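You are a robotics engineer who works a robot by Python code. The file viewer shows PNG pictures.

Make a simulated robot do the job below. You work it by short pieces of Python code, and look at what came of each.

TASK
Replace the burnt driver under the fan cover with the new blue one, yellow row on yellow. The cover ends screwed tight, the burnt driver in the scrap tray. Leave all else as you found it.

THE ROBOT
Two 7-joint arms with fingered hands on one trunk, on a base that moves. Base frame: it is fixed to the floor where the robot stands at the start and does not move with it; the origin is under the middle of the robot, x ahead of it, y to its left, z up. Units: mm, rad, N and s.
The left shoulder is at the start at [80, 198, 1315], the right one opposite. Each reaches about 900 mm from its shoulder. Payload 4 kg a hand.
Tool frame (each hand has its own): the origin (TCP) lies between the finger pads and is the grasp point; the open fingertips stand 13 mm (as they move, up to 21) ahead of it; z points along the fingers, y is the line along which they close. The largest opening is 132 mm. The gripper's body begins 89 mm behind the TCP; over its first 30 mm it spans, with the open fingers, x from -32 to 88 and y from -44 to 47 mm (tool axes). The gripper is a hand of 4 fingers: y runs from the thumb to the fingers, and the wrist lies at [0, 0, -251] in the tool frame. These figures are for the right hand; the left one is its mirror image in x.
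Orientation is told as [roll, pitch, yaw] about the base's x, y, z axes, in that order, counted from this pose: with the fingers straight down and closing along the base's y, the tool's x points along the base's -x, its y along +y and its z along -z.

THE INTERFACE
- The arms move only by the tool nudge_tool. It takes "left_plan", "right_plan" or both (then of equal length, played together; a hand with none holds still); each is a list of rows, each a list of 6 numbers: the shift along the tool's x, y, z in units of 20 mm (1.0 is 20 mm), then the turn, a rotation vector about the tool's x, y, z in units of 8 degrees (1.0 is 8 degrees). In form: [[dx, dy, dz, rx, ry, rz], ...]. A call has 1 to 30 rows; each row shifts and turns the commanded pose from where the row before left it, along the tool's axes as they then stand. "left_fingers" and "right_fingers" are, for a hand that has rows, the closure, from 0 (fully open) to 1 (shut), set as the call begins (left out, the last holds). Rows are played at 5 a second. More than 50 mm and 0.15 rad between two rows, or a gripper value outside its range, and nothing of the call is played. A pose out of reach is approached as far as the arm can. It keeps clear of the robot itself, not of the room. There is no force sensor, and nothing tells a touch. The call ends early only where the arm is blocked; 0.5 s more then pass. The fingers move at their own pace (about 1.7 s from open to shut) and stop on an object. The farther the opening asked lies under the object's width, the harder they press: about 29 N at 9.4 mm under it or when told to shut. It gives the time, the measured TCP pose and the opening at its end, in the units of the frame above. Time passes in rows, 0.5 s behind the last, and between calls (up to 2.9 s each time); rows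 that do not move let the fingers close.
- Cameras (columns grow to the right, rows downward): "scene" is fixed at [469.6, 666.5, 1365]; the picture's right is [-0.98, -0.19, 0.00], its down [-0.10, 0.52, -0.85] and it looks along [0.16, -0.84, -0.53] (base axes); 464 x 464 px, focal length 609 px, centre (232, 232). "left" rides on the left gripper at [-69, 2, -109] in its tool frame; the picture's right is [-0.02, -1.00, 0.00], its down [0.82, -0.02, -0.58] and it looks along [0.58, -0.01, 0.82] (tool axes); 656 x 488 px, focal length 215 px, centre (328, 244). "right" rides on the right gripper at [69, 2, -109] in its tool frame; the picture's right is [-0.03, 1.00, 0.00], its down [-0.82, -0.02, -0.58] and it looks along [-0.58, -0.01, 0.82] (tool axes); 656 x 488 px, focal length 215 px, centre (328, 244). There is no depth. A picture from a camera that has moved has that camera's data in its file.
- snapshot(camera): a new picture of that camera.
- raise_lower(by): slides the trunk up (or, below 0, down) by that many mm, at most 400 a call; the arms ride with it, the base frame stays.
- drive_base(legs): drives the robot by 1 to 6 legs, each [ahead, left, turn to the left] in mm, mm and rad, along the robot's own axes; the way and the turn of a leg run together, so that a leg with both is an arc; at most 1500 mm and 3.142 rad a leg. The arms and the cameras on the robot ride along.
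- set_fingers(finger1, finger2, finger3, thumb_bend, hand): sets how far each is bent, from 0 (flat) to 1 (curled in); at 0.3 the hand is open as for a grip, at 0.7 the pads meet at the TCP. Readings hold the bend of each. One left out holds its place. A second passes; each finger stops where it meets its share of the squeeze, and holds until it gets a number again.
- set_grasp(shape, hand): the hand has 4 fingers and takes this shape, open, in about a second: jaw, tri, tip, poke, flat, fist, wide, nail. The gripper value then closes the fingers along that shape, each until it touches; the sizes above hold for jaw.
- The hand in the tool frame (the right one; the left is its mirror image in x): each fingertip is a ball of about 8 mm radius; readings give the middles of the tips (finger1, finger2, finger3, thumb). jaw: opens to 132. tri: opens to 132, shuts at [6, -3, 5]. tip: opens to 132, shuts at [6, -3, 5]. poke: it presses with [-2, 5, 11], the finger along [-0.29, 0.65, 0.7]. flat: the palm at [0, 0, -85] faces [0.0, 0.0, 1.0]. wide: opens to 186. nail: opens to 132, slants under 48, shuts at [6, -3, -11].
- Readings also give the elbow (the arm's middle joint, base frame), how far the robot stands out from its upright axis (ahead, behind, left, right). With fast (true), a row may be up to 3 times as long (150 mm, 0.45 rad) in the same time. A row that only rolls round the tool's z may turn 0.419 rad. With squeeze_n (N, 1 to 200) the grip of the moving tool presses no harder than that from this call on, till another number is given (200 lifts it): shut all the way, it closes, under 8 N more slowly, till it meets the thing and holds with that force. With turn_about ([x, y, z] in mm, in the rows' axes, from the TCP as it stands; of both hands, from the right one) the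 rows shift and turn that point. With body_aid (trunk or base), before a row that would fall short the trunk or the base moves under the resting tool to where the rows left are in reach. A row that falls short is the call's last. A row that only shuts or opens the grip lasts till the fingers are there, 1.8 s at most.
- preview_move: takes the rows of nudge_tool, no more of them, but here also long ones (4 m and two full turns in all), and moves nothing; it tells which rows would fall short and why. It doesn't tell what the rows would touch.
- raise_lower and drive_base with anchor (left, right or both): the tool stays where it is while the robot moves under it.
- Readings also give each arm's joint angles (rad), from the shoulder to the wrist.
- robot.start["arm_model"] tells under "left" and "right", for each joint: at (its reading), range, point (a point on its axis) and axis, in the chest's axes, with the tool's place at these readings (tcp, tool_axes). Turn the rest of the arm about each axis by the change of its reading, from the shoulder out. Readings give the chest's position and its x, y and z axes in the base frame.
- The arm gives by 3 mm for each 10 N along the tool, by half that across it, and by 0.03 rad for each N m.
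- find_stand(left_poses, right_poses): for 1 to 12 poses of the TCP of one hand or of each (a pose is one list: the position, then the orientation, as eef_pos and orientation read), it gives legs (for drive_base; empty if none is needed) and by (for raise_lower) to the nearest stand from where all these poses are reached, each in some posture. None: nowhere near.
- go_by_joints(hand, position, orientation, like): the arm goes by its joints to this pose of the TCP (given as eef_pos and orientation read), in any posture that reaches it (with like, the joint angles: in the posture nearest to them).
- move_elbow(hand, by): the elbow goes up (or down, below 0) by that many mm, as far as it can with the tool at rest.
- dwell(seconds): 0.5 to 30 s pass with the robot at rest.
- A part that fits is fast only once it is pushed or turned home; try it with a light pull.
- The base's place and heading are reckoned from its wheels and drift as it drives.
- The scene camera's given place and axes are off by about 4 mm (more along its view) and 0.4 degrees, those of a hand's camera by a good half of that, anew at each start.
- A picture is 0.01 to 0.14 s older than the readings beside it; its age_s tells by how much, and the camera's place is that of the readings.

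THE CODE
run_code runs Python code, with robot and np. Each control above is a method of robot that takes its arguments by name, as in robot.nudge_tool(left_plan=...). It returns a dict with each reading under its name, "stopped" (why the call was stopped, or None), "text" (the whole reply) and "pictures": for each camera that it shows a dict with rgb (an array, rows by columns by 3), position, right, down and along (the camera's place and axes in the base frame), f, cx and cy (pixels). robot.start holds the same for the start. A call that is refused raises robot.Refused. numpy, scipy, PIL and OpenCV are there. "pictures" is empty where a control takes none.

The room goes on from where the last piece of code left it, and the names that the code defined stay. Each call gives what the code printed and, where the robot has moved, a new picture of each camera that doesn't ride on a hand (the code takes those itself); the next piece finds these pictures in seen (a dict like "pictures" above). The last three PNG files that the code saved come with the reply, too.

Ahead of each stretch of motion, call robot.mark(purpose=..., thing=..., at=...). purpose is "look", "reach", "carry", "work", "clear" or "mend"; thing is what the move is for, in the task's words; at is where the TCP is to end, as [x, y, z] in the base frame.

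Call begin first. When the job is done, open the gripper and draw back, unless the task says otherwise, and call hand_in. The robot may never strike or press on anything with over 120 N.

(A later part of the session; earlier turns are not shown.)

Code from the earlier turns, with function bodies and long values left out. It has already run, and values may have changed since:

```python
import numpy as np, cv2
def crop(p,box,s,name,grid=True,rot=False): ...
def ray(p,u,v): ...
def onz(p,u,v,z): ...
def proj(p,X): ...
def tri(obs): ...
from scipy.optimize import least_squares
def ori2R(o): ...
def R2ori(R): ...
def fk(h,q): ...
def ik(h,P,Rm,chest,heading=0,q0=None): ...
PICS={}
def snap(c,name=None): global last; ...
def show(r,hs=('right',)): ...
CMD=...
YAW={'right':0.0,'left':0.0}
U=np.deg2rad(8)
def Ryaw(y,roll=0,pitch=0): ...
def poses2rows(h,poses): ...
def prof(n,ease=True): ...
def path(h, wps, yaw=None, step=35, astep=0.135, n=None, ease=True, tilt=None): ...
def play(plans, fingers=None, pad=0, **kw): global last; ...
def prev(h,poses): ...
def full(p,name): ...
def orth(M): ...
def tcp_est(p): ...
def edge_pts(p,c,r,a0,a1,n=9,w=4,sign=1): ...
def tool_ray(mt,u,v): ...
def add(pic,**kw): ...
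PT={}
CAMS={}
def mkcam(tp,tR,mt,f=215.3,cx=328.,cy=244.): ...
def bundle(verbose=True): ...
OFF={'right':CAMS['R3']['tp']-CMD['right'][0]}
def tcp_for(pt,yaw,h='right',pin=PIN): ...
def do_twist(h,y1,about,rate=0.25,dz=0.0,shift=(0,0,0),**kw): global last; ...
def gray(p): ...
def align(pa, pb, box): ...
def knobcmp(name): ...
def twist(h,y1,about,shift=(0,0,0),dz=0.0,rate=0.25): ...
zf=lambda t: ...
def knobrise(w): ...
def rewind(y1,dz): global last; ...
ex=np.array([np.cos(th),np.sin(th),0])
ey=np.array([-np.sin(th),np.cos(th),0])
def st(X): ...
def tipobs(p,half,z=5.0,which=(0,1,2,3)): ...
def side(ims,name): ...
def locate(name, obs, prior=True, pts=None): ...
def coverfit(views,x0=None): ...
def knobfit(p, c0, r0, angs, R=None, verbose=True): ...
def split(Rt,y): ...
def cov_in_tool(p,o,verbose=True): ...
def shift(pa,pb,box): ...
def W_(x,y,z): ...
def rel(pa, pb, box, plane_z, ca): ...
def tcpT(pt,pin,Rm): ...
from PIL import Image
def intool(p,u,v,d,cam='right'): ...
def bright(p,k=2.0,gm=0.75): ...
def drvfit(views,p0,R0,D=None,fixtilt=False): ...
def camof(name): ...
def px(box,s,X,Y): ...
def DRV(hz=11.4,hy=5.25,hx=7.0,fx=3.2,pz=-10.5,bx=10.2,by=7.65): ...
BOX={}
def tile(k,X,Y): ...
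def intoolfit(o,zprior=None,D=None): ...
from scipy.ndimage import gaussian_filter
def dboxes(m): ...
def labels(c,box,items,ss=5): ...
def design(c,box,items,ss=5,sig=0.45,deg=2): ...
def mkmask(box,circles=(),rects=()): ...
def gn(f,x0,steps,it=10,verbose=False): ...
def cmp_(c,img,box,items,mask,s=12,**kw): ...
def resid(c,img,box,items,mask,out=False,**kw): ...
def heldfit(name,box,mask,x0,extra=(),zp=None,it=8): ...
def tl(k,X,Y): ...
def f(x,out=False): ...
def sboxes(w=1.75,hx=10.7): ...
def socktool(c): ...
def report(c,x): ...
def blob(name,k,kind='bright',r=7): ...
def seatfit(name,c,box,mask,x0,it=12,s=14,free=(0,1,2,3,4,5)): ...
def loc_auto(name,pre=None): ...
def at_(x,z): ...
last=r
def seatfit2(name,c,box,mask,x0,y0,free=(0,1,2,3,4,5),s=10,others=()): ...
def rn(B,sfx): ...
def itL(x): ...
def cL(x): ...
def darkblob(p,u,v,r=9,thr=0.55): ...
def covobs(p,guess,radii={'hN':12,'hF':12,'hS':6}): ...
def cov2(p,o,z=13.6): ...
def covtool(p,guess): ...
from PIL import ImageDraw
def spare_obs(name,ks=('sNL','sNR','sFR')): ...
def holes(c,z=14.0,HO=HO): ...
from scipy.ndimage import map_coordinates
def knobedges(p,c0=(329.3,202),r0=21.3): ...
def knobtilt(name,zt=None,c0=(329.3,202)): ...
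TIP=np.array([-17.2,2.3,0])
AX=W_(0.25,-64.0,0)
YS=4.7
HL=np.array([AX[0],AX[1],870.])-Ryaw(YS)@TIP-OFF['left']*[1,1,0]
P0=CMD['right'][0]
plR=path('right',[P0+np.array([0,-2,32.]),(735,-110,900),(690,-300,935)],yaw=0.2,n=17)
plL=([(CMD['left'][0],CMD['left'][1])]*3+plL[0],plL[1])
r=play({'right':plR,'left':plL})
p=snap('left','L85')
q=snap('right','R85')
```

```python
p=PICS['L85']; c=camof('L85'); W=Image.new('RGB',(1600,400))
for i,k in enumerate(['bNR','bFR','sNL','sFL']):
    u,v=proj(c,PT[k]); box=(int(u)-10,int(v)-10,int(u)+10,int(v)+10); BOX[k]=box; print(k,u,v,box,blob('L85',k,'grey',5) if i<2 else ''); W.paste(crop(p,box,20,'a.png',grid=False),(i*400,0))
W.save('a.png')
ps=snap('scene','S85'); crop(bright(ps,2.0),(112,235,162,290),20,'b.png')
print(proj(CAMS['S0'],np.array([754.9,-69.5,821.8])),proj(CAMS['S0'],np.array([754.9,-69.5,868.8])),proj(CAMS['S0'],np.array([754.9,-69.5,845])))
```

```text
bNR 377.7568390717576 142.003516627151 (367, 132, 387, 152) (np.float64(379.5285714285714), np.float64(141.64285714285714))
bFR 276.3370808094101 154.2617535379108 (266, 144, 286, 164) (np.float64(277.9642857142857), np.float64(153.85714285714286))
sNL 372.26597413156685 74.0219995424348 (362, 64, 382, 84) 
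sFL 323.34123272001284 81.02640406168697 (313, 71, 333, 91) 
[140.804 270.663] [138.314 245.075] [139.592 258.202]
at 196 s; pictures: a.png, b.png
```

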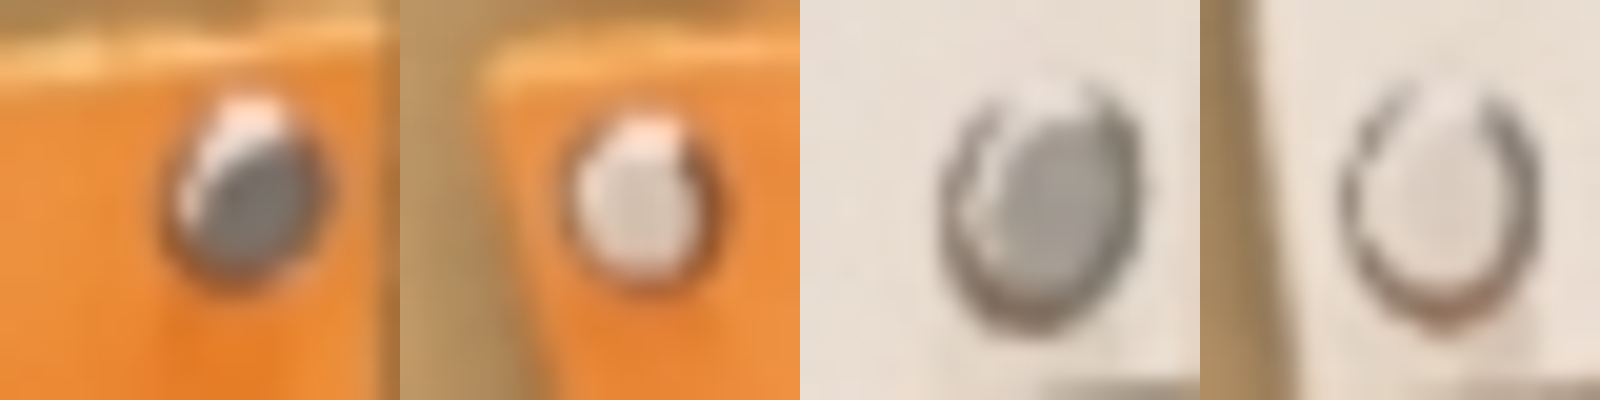

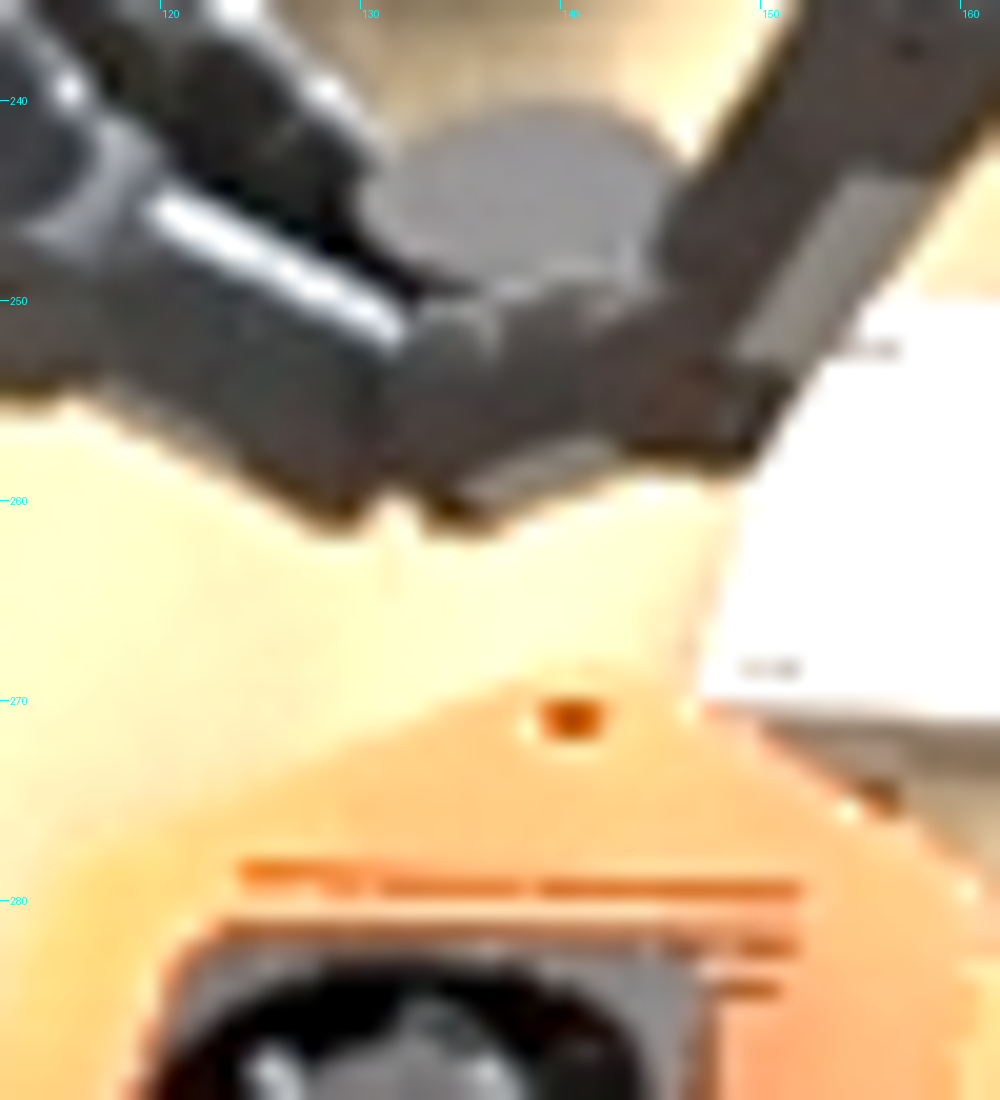

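```python
c85=locate('L85',{'bNR':(379.45,141.75),'bFR':(278.05,154.0),'sNL':(374.1,74.5),'sFL':(325.1,81.4)})
print('tip',st(c85['tp']+c85['tR']@np.array([-17.2,2.3,24])),'true-cmd',c85['tp']-CMD['left'][0])
print('hole pred px',proj(c85,W_(0.56,-64.0,821.8)),'near edge',proj(c85,W_(0.56,-66.5,821.8)))
knobtilt('L85',0.3)
im=crop(bright(PICS['L85'],1.2),(310,155,350,190),24,'a.png'); d=ImageDraw.Draw(im)
for X,rad,col in [(W_(0.56,-64,821.8),2.5,(0,255,255)),(W_(0,-64,786),5.8,(0,0,255))]:
    for a in np.linspace(0,2*np.pi,30,endpoint=False):
        q=(proj(c85,X+rad*np.array([np.cos(a),np.sin(a),0]))-(310,155))*24; d.ellipse([q[0]-2,q[1]-2,q[0]+2,q[1]+2],fill=col)
im.save('a.png')
```

```text
L85 tp [753.36  -53.823 870.559] ori [-0.    -0.001 -1.586] d [ 1.265 -0.086  0.589 -0.062 -0.498  0.247] res [-0.2  0.3  0.   0.2 -0.1 -0.2  0.1 -0.2]
tip [  0.518 -65.531 846.575] true-cmd [-0.289 -1.458  0.559]
hole pred px [329.135 177.711] near edge [328.756 174.278]
L85 top [-17.516   2.114   0.3  ] bottom-top [ 0.084 -0.03 ] rms 0.24
at 196 s; pictures: a.png
```

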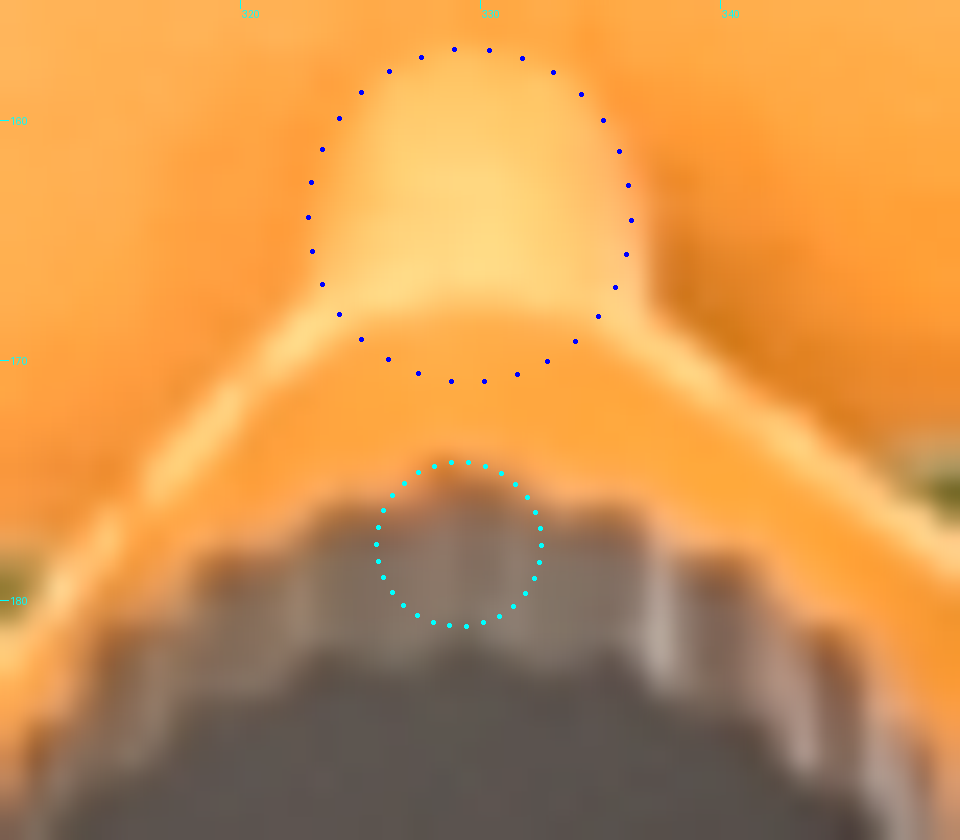

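```python
P0,Rc=CMD['left']; d=-0.1*ex+1.1*ey
r=play({'left':path('left',[P0+d+np.array([0,0,-10.]),P0+d+np.array([0,0,-21.5])],n=4)})
p=snap('left','L86')
def locL(name,ks=('bNR','bFR','bNL','bFL')):
    o={k:blob(name,k,'grey',6) for k in ks}; o={k:v for k,v in o.items() if v is not None}
    c=camof(name); o={k:v for k,v in o.items() if np.linalg.norm(proj(c,PT[k])-v)<4.5}
    print(list(o),end=' '); return locate(name,o)
c86=locL('L86'); print('tip',st(c86['tp']+c86['tR']@np.array([-17.2,2.3,24])),'true-cmd',c86['tp']-CMD['left'][0])
cc=locL('L85'); print('same method on L85',st(cc['tp']+cc['tR']@np.array([-17.2,2.3,24])))
crop(bright(p,1.3),(255,60,405,240),7,'a.png')
```

```text
left rows 4 cmd [753.417 -51.285 848.5  ] yaw 4.7 err [-0.817 -0.215  0.3  ] [ 0.     0.002 -0.003] width 20.9
['bNR', 'bFR'] L86 tp [752.559 -51.066 848.033] ori [-0.     0.    -1.585] d [ 1.197  0.207 -0.478  0.118 -0.343  0.227] res [-0.1 -0.   0.   0. ]
tip [  0.073 -62.664 824.025] true-cmd [-0.858  0.219 -0.467]
['bNR', 'bFR'] L85 tp [753.386 -53.456 869.993] ori [-0.    -0.001 -1.586] d [ 1.291  0.281  0.023  0.097 -0.484  0.185] res [-0.1 -0.  -0.1  0. ]
same method on L85 [  0.586 -65.166 846.006]
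at 197 s; pictures: scene, a.png
```

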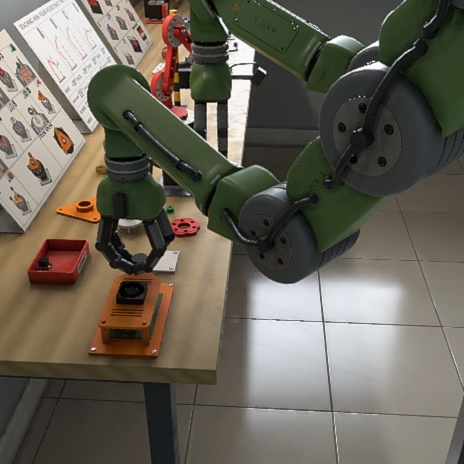

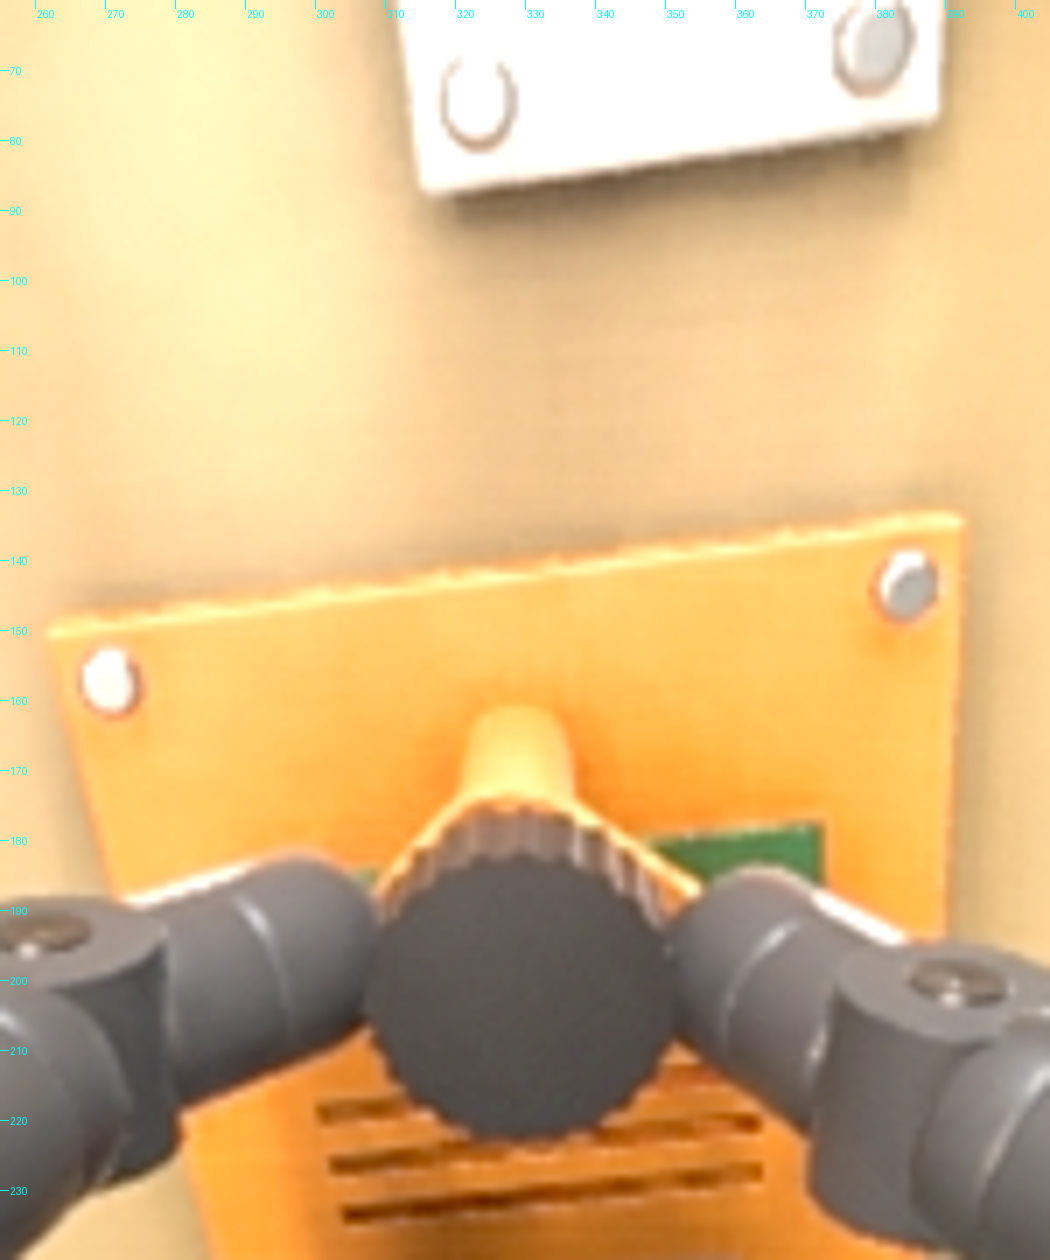

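```python
c86=locate('L86',{'bNR':blob('L86','bNR','grey',6),'bFR':blob('L86','bFR','grey',6),'sNL':px((255,60),7,874,41),'sFL':px((255,60),7,478,100)})
t=st(c86['tp']+c86['tR']@np.array([-17.2,2.3,24])); print('tip',t)
P0,Rc=CMD['left']; d=(0.3-t[0])*0.8*ex+(-64.0-t[1])*0.75*ey; print(d)
r=play({'left':([(P0+d+np.array([0,0,-z]),Rc) for z in (0.8,2.4,4.0)],YAW['left'])})
p=snap('left','L87')
def ringblob(name,k,guess=None,r=10):
    # centre of a screw head on the white plate, by matching its look in L86
    import cv2
    ref=PICS['L86']['rgb'].astype(np.float32).mean(-1); u0,v0=REF86[k]; img=PICS[name]['rgb'].astype(np.float32).mean(-1)
    u,v=proj(camof(name),PT[k])+REF86[k]-proj(camof('L86'),PT[k]); T=cv2.getRectSubPix(ref,(17,21),(u0-.5,v0-.5)); T=T-T.mean(); best=None
    for du in np.arange(-3,3.01,.1):
        for dv in np.arange(-3,3.01,.1):
            q=cv2.getRectSubPix(img,(17,21),(u+du-.5,v+dv-.5)); q=q-q.mean(); s=(q*T).sum()/np.sqrt((q*q).sum())
            if best is None or s>best[0]: best=(s,u+du,v+dv)
    return best[1:]
REF86={'sNL':np.array(px((255,60),7,874,41)),'sFL':np.array(px((255,60),7,478,100))}
def locL2(name): return locate(name,{'bNR':blob(name,'bNR','grey',6),'bFR':blob(name,'bFR','grey',6),'sNL':ringblob(name,'sNL'),'sFL':ringblob(name,'sFL')})
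c87=locL2('L87'); print('tip',st(c87['tp']+c87['tR']@np.array([-17.2,2.3,24])),'true-cmd',c87['tp']-CMD['left'][0])
knobtilt('L86',0.3); knobtilt('L87',0.3)
W=Image.new('RGB',(1500,760))
for i,k in enumerate(['L86','L87']): W.paste(crop(bright(PICS[k],1.5),(298,165,360,228),12,'a.png'),(i*750,0))
W.save('a.png')
```

```text
L86 tp [752.489 -51.161 848.174] ori [-0.     0.    -1.586] d [ 1.127  0.112 -0.336  0.116 -0.482 -0.338] res [-0.3  0.1  0.   0.1 -0.   0.1  0.2 -0.2]
tip [ -0.015 -62.75  824.166]
[ 0.364 -0.9    0.   ]
left rows 3 cmd [753.781 -52.185 844.5  ] yaw 4.7 err [-1.181  0.285  1.4  ] [ 0.     0.002 -0.003] width 20.9
L87 tp [753.3   -52.246 844.898] ori [-0.001 -0.    -1.586] d [ 1.587 -0.485 -0.688  0.059 -0.559 -0.184] res [-0.3  0.1  0.1  0.1 -0.1  0.   0.2 -0.3]
tip [  0.626 -63.941 820.902] true-cmd [-0.481 -0.061  0.398]
L86 top [-17.281   2.076   0.3  ] bottom-top [-0.245  0.036] rms 0.6
L87 top [-17.4     2.158   0.3  ] bottom-top [0.068 0.079] rms 0.41
at 198 s; pictures: scene, a.png
```

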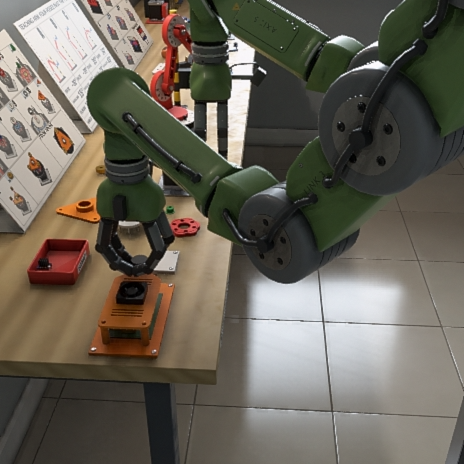

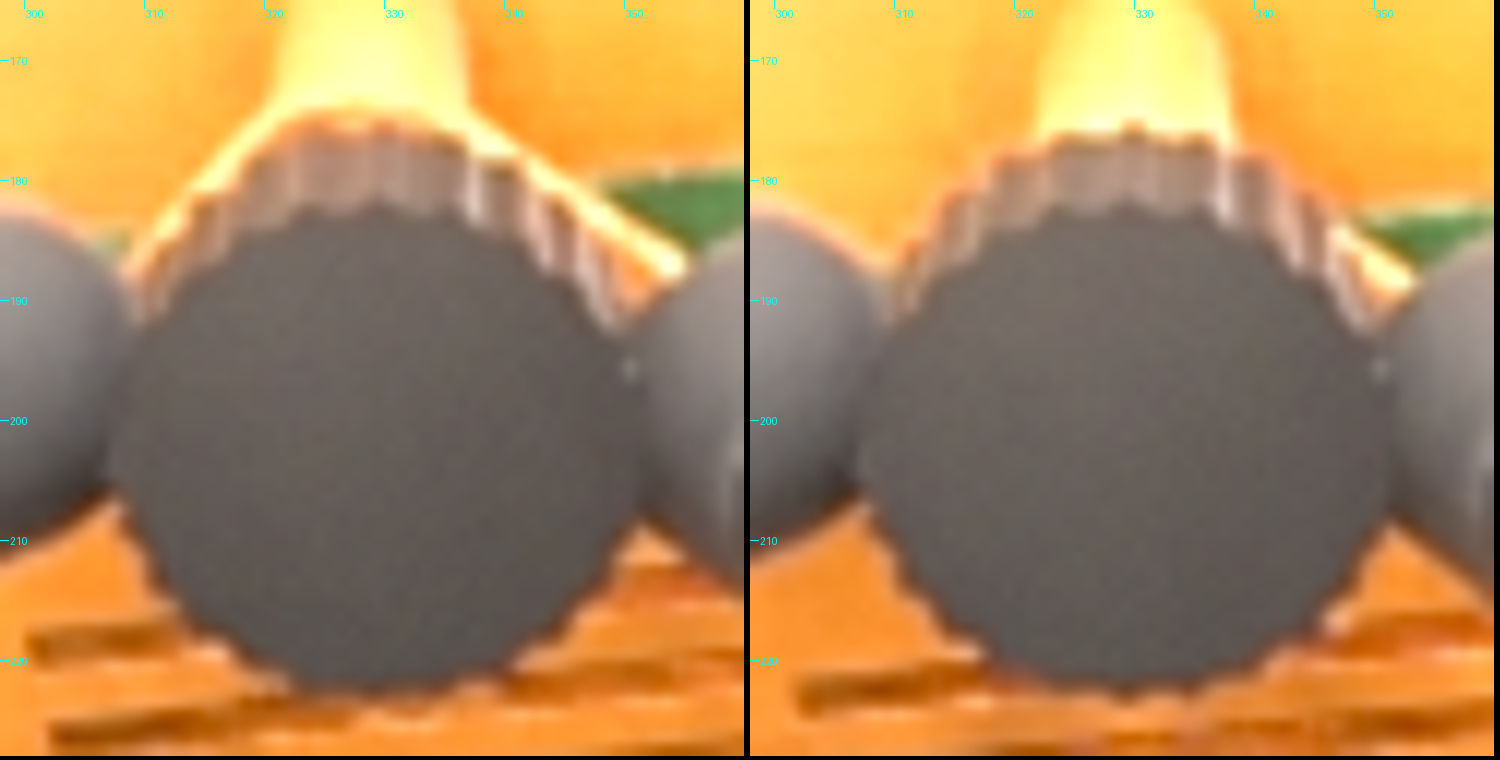

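```python
P0,Rc=CMD['left']
r=play({'left':([(P0-k*0.3*ex+np.array([0,0,-z]),Rc) for k,z in ((0,1.5),(0.3,3.3),(1,5.0),(1,6.2))],YAW['left'])})
p=snap('left','L88'); c88=locL2('L88'); print('tip',st(c88['tp']+c88['tR']@np.array([-17.2,2.3,24])),'true-cmd',c88['tp']-CMD['left'][0]); print(p['tips'])
knobtilt('L88',0.3)
W=Image.new('RGB',(1500,760))
for i,k in enumerate(['L87','L88']): W.paste(crop(bright(PICS[k],1.5),(298,165,360,228),12,'a.png'),(i*750,0))
W.save('a.png')
```

```text
left rows 4 cmd [753.483 -52.221 838.3  ] yaw 4.7 err [-0.383  0.021  2.9  ] [-0.002 -0.001 -0.003] width 20.8
L88 tp [752.956 -52.296 840.514] ori [ 0.001 -0.002 -1.586] d [ 0.936 -0.242 -0.263  0.021 -0.266 -0.119] res [-0.4  0.3  0.3  0.2 -0.1 -0.1  0.2 -0.3]
tip [  0.352 -63.998 816.553] true-cmd [-0.527 -0.075  2.214]
[[-18.2  19.1   6.8]
 [ 18.5   5.8  -1.8]
 [ 17.5  -6.   -1.8]
 [-17.6 -15.9   4.9]]
L88 top [-16.817   1.871   0.3  ] bottom-top [-0.108  0.3  ] rms 0.29
at 199 s; pictures: scene, a.png
```

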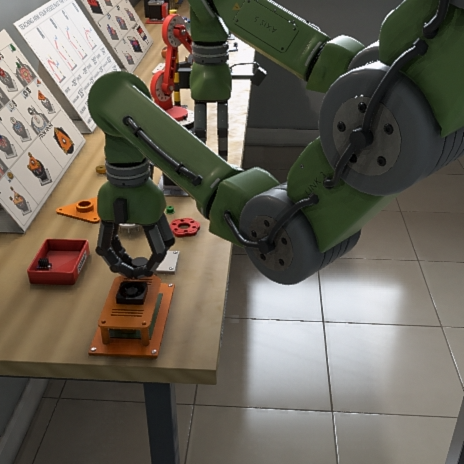

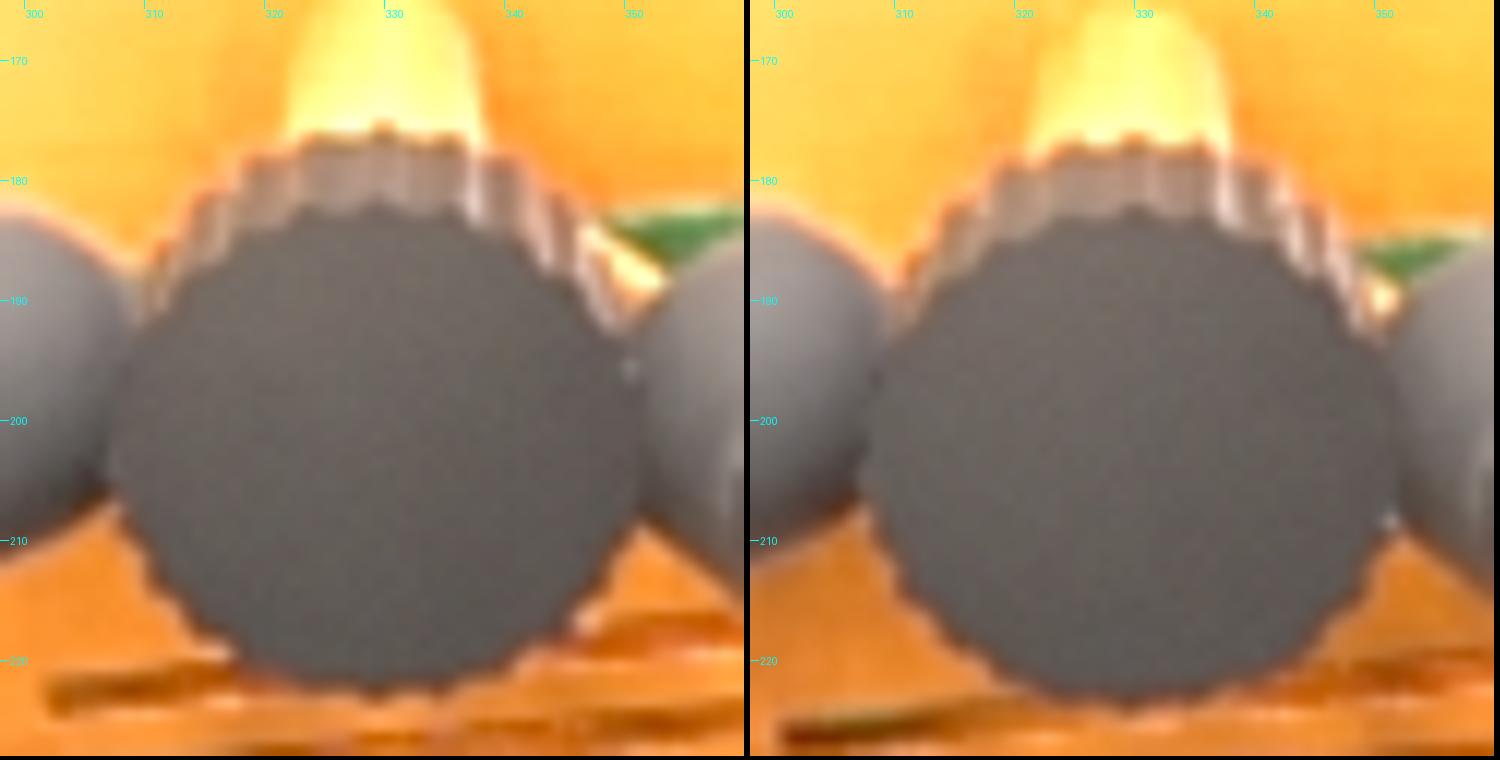

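```python
aboutL=[-17.4,2.2,0]
poses,rows=twist('left',-1.2,aboutL,rate=0.21); print(len(rows))
r=robot.preview_move(left_plan=poses2rows('left',poses)); print(r['text'][:300])
assert 'every row is in reach' in r['text']
robot.mark(purpose='work',thing='cover screw',at=[float(v) for v in poses[-1][0]])
r=do_twist('left',-1.2,aboutL,rate=0.21,dz=0.0,fast=True)
print({k:v for k,v in r.items() if 'left joints allow' in k}, r['left_fingertips'])
p=snap('left','L89')
W=Image.new('RGB',(1500,760))
for i,k in enumerate(['L88','L89']): W.paste(crop(bright(PICS[k],1.5),(298,165,360,228),12,'a.png'),(i*750,0))
W.save('a.png'); knobtilt('L89',0.3); c89=locL2('L89'); print('axis',st(c89['tp']+c89['tR']@np.array(aboutL)),'true-cmd',c89['tp']-CMD['left'][0])
```

```text
30
every row is in reach
left fingertips at the last pose, as now bent (base frame): [[771.0, -64.0, 832.0], [744.0, -36.0, 841.0], [734.0, -40.0, 841.0], [738.0, -77.0, 834.0]]
left rows 30 cmd [747.112 -54.227 838.3  ] err [-1.312 -0.073  1.7  ] [-0.001  0.002  0.002] stopped None
{"left joints allow a turn about the tool's z of": [0.0, -5.934]} [[-18.2, 19.1, 6.8], [18.5, 5.8, -1.8], [17.5, -6.0, -1.8], [-17.6, -15.9, 4.9]]
L89 top [-16.403   2.278   0.3  ] bottom-top [-0.449  0.025] rms 0.23
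L89 tp [746.217 -54.153 839.025] ori [-0.001 -0.    -1.199] d [ 1.71   0.473 -0.224 -0.037 -0.551 -0.844] res [-0.3 -0.2 -0.   0.1  0.1  0.5  0.  -0.4]
axis [ -0.085 -63.928 839.028] true-cmd [-0.895  0.074  0.725]
at 206 s; pictures: scene, a.png
```

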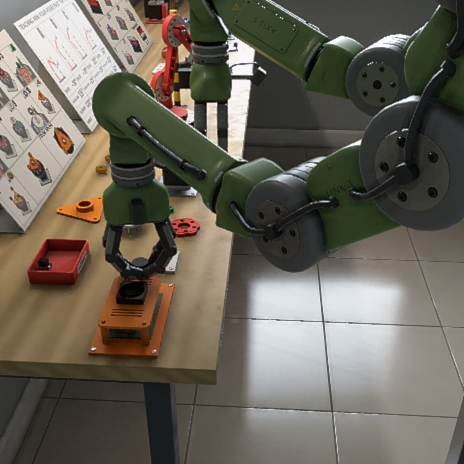

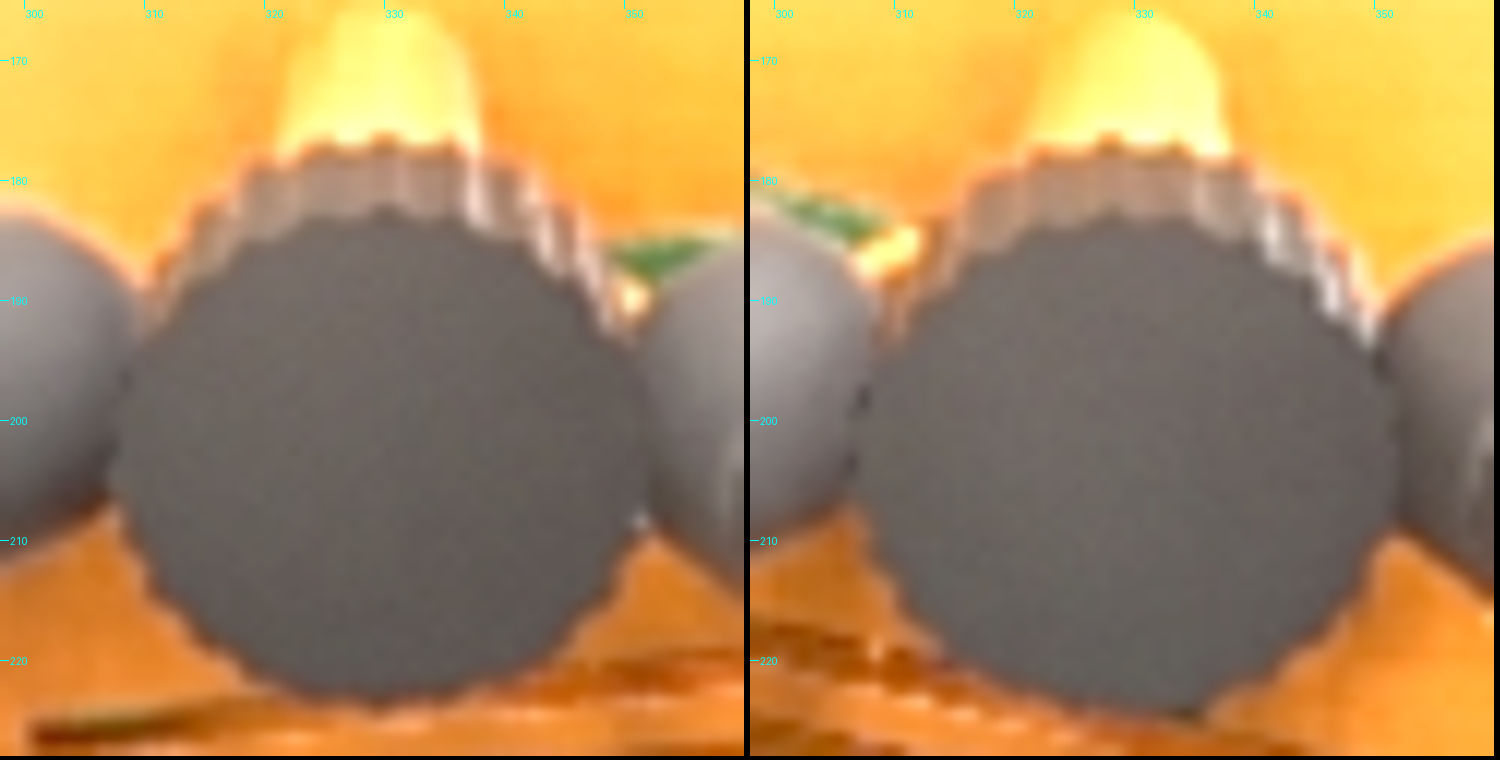

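```python
def knobz(name,c=None,c0=(329.3,202)):
    # height of the knob's top from its far rim, the axis being known
    c=c or CAMS[name]; p=PICS[name]; g=gaussian_filter((p['rgb'].astype(float)[:,:,0]/255)**2.2,0.4); A=W_(0,-64.0,0)
    c0=proj(c,A+[0,0,838]); pts=[]
    for a in np.deg2rad(np.arange(20,161,2)):
        rr=np.arange(17,26,0.1); xs=c0[0]+rr*np.cos(a); ys=c0[1]+rr*np.sin(a)
        v=map_coordinates(g,[ys-0.5,xs-0.5],order=3); i=np.argmax(np.gradient(v)); pts.append((xs[i],ys[i]))
    def f(x): return [np.linalg.norm(onz(c,u,v,x[0])[:2]-(A+x[1]*c['tR'][:,1])[:2])-x[2] for u,v in pts]+[(x[2]-12.1)*3]
    s=least_squares(f,[838,0,12.1],loss='soft_l1',f_scale=0.3); print(name,'knob top z',np.round(s.x,2)); return s.x[0]
knobz('L25'); knobz('L88'); knobz('L89')
def rewind(y,name,dz=0.0,shift=(0,0,0)):
    global last
    last=robot.set_fingers(finger1=0.57,thumb_bend=0.597,hand='left')
    r=do_twist('left',y,aboutL,rate=0.26,dz=dz,shift=shift,fast=True)
    snap('left',name); c=locL2(name); print('axis',st(c['tp']+c['tR']@np.array(aboutL)),'true-cmd',c['tp']-CMD['left'][0]); knobz(name); return r
def stroke(y,name,dz=0.0,grip=True):
    global last
    if grip: last=robot.set_fingers(finger1=0.66,thumb_bend=0.657,hand='left'); print(last['left_fingertips']); snap('left',name+'a')
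    r=do_twist('left',y,aboutL,rate=0.21,dz=dz,fast=True); print(r['left_fingertips'])
    snap('left',name); return r
robot.mark(purpose='work',thing='cover screw',at=[753.5,-52.2,838.5])
r=rewind(4.7,'L90',dz=0.2)
W=Image.new('RGB',(1500,760))
for i,k in enumerate(['L25','L90']): W.paste(crop(bright(PICS[k],1.5),(298,165,360,228),12,'a.png'),(i*750,0))
W.save('a.png')
```

```text
L25 knob top z [839.94   0.09  12.14]
L88 knob top z [841.6   -0.09  12.01]
L89 knob top z [841.31   0.22  11.96]
left rows 24 cmd [753.483 -52.221 838.5  ] err [-1.683  0.121  1.4  ] [0.    0.001 0.004] stopped None
L90 tp [752.077 -52.487 838.817] ori [-0.002 -0.    -1.58 ] d [ 0.983 -0.026 -0.323  0.086 -0.294  0.058] res [-0.4  0.2  0.3  0.2 -0.1  0.   0.1 -0.4]
axis [ -0.593 -64.213 838.818] true-cmd [-1.406 -0.266  0.317]
L90 knob top z [842.64  -0.05  11.35]
at 212 s; pictures: scene, a.png
```

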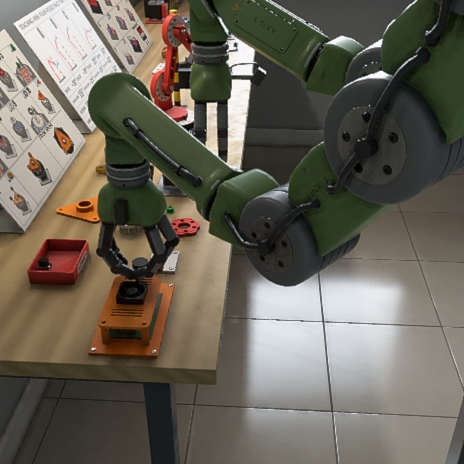

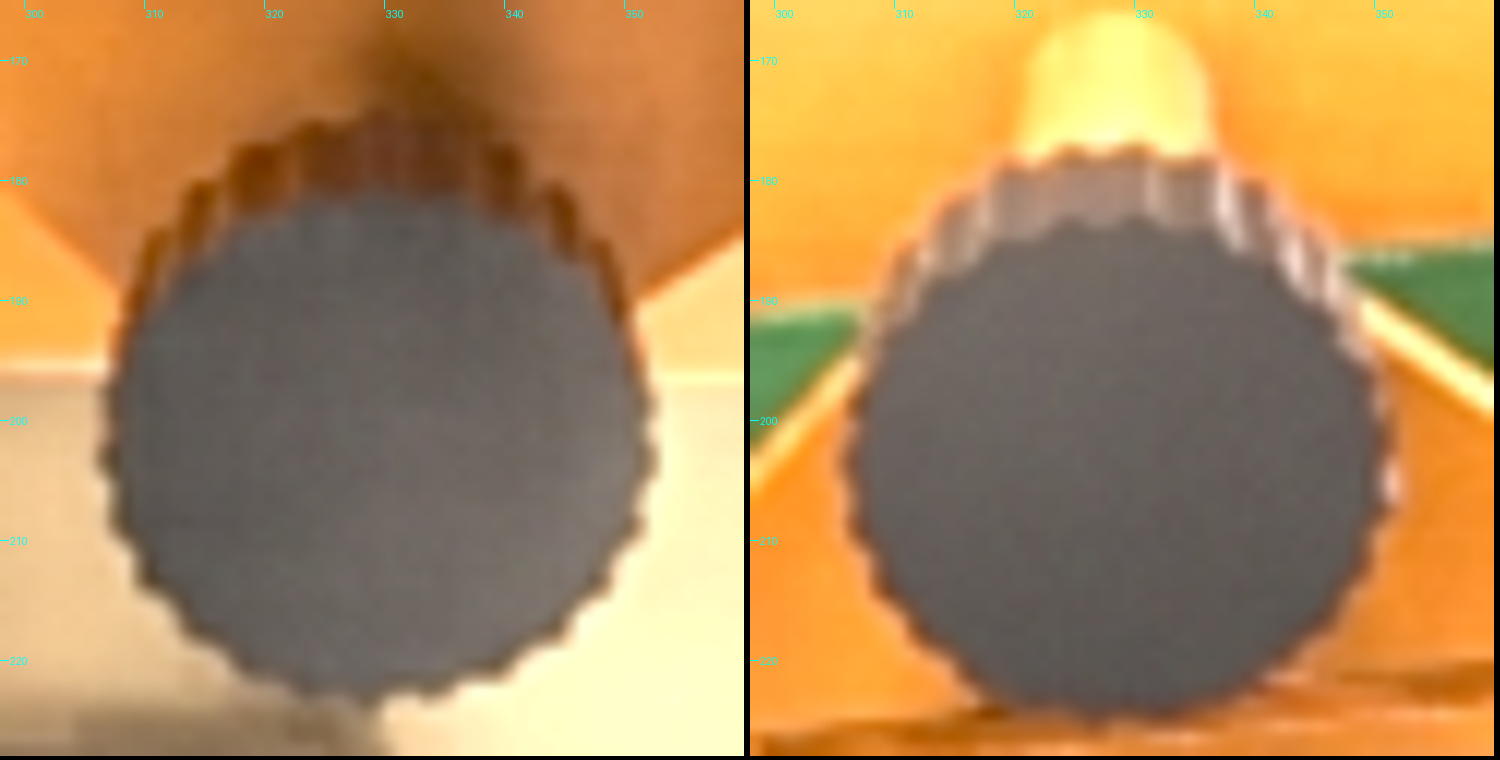

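```python
ps=snap('scene','S90')
W=Image.new('RGB',(1600,1000))
for i,k in enumerate(['S0','S24','S90']):
    W.paste(crop(bright(PICS[k],1.7),(127,250,153,276),20,'a.png'),(i*530,0))
W.paste(crop(bright(dict(rgb=robot.start['pictures']['scene']['rgb']),1.7),(127,250,153,274),20,'a.png'),(0,525))
W.save('a.png')
for k in ['S0','S24','S90']: print(k,np.round(PICS[k]['rgb'][254:274,137:143].astype(float).mean((1,2))).astype(int))
```

```text
S0 [129 130 131 134 115  69  65  69  70  70  69  71  74  45  13   9  10   8  22  43]
S24 [128 132 130  71  58  65  65  65  66  66  68  59  21  10  10   9  15  43  52  53]
S90 [130 133 136  91  62  65  65  66  66  66  69  71  29  30  57  39  29  25  20  18]
at 212 s; pictures: a.png
```

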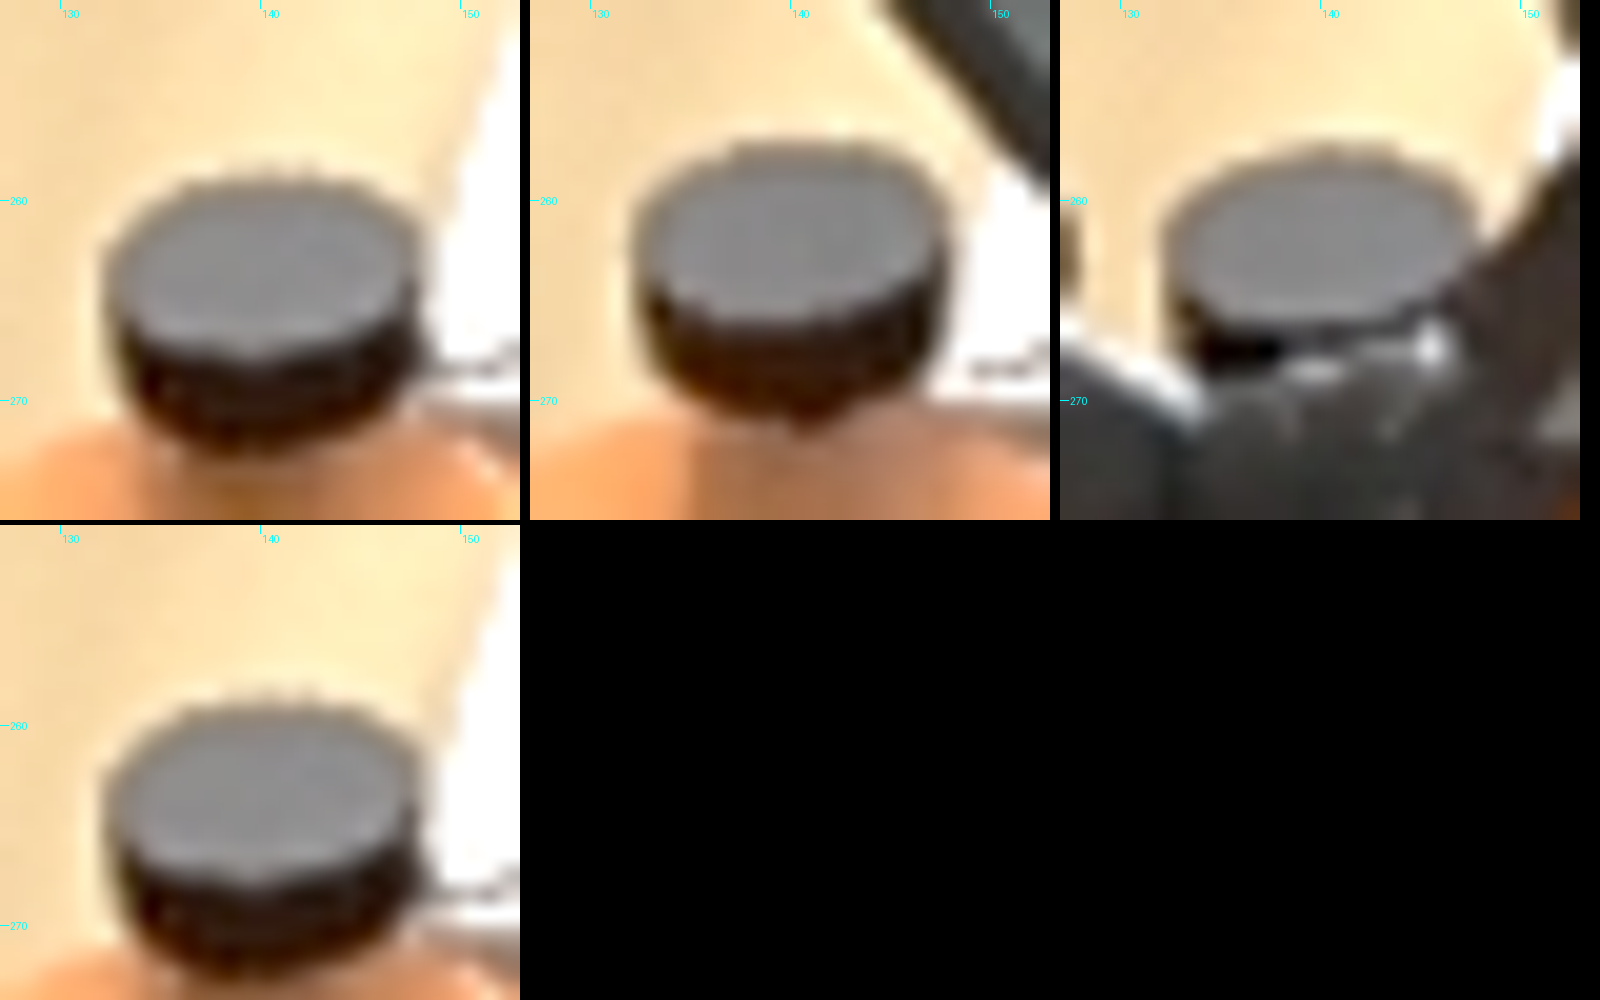

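```python
def edge(name):
    a=(PICS[name]['rgb'].astype(float)[:,:,0]/255)**2.2; e=[]
    for u in range(134,146):
        bg=a[252:255,u].mean(); fg=a[262:264,138:142].mean(); col=a[255:263,u]
        e.append(255+((col-fg)/(bg-fg)).sum())
    return np.array(e)
def gauge(name):
    d=edge('S0')-edge(name); print(name,'above tight: %.2f mm'%(np.mean(d)/0.545),np.round(d/0.545,1)); return np.mean(d)/0.545
gauge('S24'); gauge('S90')
```

```text
S24 above tight: 3.24 mm [3.4 3.2 3.1 3.7 3.1 3.4 3.1 3.5 2.5 3.5 3.3 3.1]
S90 above tight: 2.44 mm [3.  2.7 2.3 2.7 2.5 2.7 2.4 2.7 2.3 2.7 1.8 1.7]
at 212 s; pictures: none, as the robot has not moved
```

```python
robot.mark(purpose='work',thing='cover screw',at=[747.1,-54.2,838.3])
r=stroke(-1.2,'L91',dz=-0.5)
r=rewind(4.7,'L92',dz=0.4,shift=0.4*ex); snap('scene','S92'); g=gauge('S92')
if 1.3<g<2.2:
    r=stroke(-1.2,'L93',dz=-0.5)
    r=rewind(4.7,'L94',dz=0.3); snap('scene','S94'); gauge('S94')
W=Image.new('RGB',(1500,1000))
for i,k in enumerate([k for k in ['L91a','L91','L92','L93a','L93','L94'] if k in PICS]): W.paste(crop(bright(PICS[k],1.5),(298,165,360,227),8,'a.png'),((i%3)*500,(i//3)*500))
W.save('a.png')
```

```text
[[-18.0, 20.0, 7.1], [18.5, 5.8, -1.8], [17.5, -6.0, -1.8], [-18.2, -17.2, 4.4]]
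left rows 30 cmd [747.112 -54.227 838.   ] err [-1.412  0.327  1.1  ] [-0.005  0.002 -0.   ] stopped None
[[-18.0, 20.0, 7.1], [18.5, 5.8, -1.8], [17.5, -6.0, -1.8], [-18.2, -16.7, 5.9]]
left rows 24 cmd [753.88  -52.173 838.4  ] err [-0.68   0.373 -0.5  ] [-0.004  0.     0.001] stopped None
L92 tp [753.092 -52.896 838.025] ori [ 0.001 -0.004 -1.582] d [ 0.523 -0.769  0.692 -0.26  -0.163 -0.369] res [-0.3  0.3  0.2  0.2  0.  -0.   0.1 -0.4]
axis [  0.314 -64.741 838.09 ] true-cmd [-0.788 -0.722 -0.375]
L92 knob top z [840.84  -0.1   11.76]
S92 above tight: 1.84 mm [1.9 2.  2.  2.  1.6 1.5 2.  2.1 1.6 1.8 1.8 1.8]
[[-17.6, 20.1, 6.7], [18.5, 5.8, -1.8], [17.5, -6.0, -1.8], [-18.9, -16.8, 6.1]]
left rows 30 cmd [747.509 -54.179 837.9  ] err [0.091 1.079 0.6  ] [ 0.002  0.002 -0.007] stopped None
[[-17.6, 20.1, 6.7], [18.5, 5.8, -1.8], [17.5, -6.0, -1.8], [-18.9, -16.8, 6.1]]
left rows 24 cmd [753.88  -52.173 838.2  ] err [-0.58  -0.427  1.3  ] [ 0.002  0.002 -0.001] stopped None
L94 tp [753.507 -51.744 839.271] ori [-0.001  0.002 -1.585] d [ 1.429  0.208 -0.136  0.077 -0.402 -0.361] res [-0.5  0.4  0.3  0.3 -0.  -0.   0.1 -0.5]
axis [  0.826 -63.647 839.239] true-cmd [-0.373  0.429  1.071]
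L94 knob top z [842.51  -0.22  10.91]
S94 above tight: 1.12 mm [1.7 0.8 1.5 1.4 1.1 1.1 1.1 1.1 0.7 1.2 1.1 0.7]
at 240 s; pictures: scene, a.png
```

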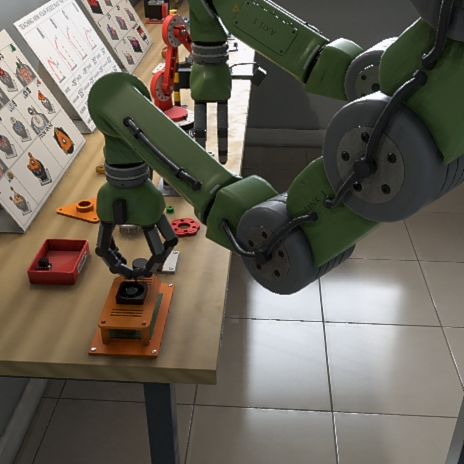

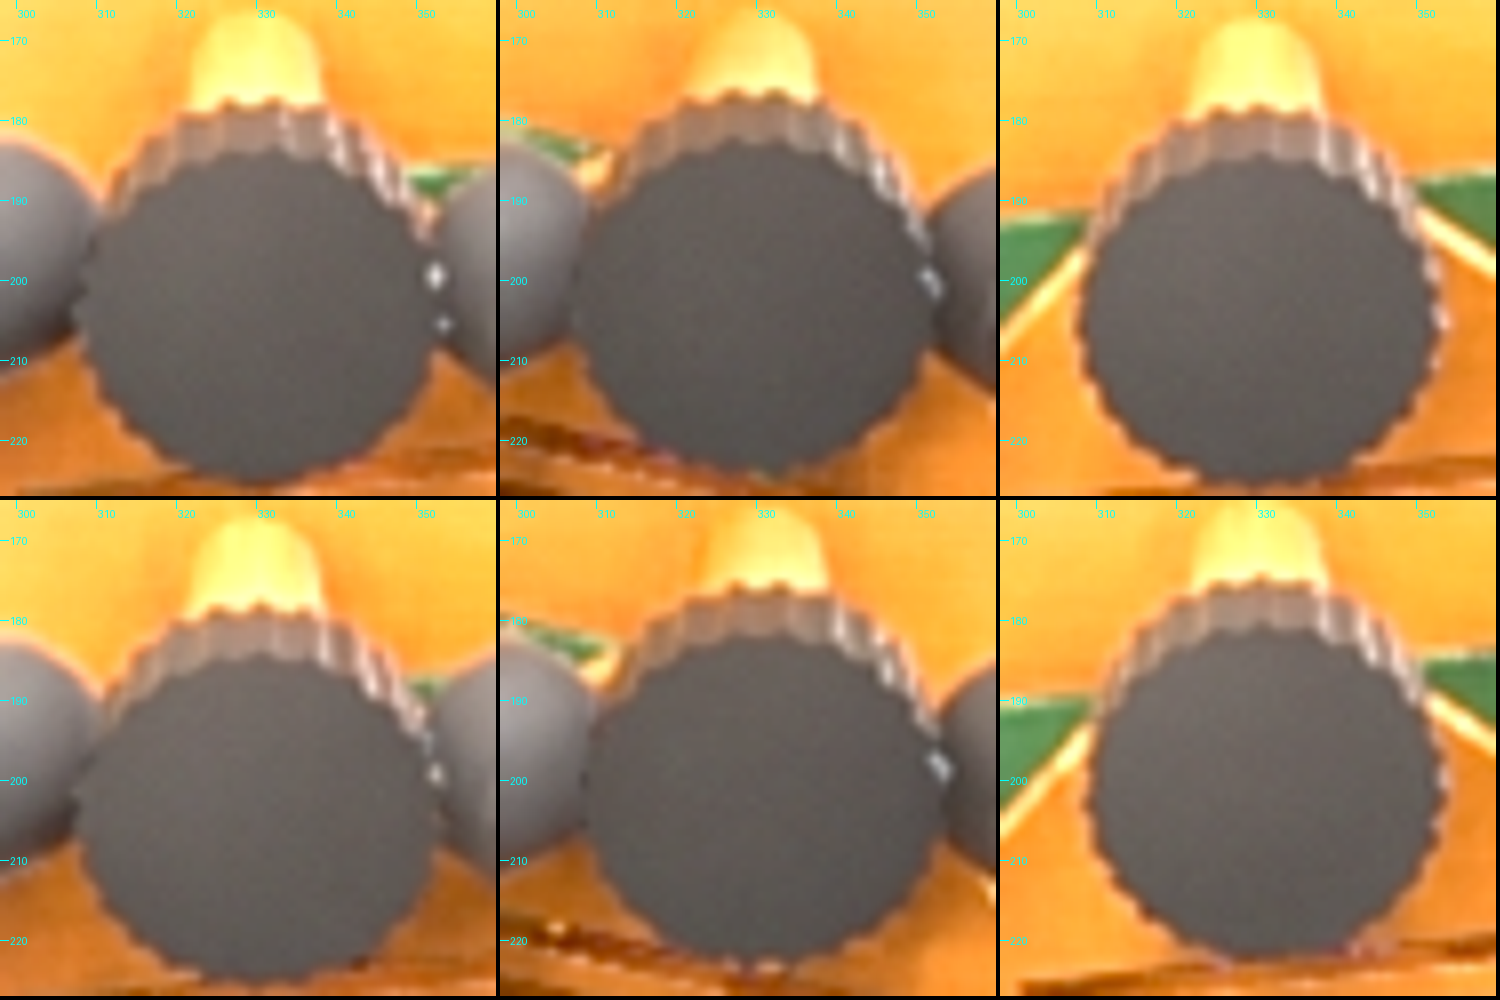

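```python
robot.mark(purpose='work',thing='cover screw',at=[747.1,-54.2,837.6])
r=stroke(-1.2,'L95',dz=-0.6)
r=rewind(4.7,'L96',dz=-0.1,shift=-0.3*ex); snap('scene','S96'); g=gauge('S96')
W=Image.new('RGB',(1500,500))
for i,k in enumerate(['L95a','L95','L96']): W.paste(crop(bright(PICS[k],1.5),(298,165,360,227),8,'a.png'),((i%3)*500,0))
W.save('a.png')
```

```text
[[-17.6, 19.3, 6.4], [18.5, 5.8, -1.8], [17.5, -6.0, -1.8], [-17.8, -16.4, 5.2]]
left rows 30 cmd [747.509 -54.179 837.6  ] err [-1.809  0.979  1.7  ] [ 0.003 -0.001 -0.003] stopped None
[[-17.9, 20.0, 6.5], [18.5, 5.8, -1.8], [17.5, -6.0, -1.8], [-18.2, -15.7, 5.3]]
left rows 24 cmd [753.582 -52.209 837.5  ] err [-0.282 -1.491  1.4  ] [ 0.001  0.004 -0.004] stopped None
L96 tp [752.856 -52.555 838.829] ori [-0.003 -0.    -1.586] d [ 0.635  0.352  0.389  0.053 -0.34   0.987] res [-0.2  0.   0.2  0.4 -0.  -0.1  0.  -0.2]
axis [  0.061 -64.374 838.828] true-cmd [-0.726 -0.346  1.329]
L96 knob top z [845.18  -0.23   9.83]
S96 above tight: 0.13 mm [-0.  -0.2  0.2  0.2  0.4  0.1  0.1  0.8  0.  -0.1 -0.   0. ]
at 254 s; pictures: scene, a.png
```

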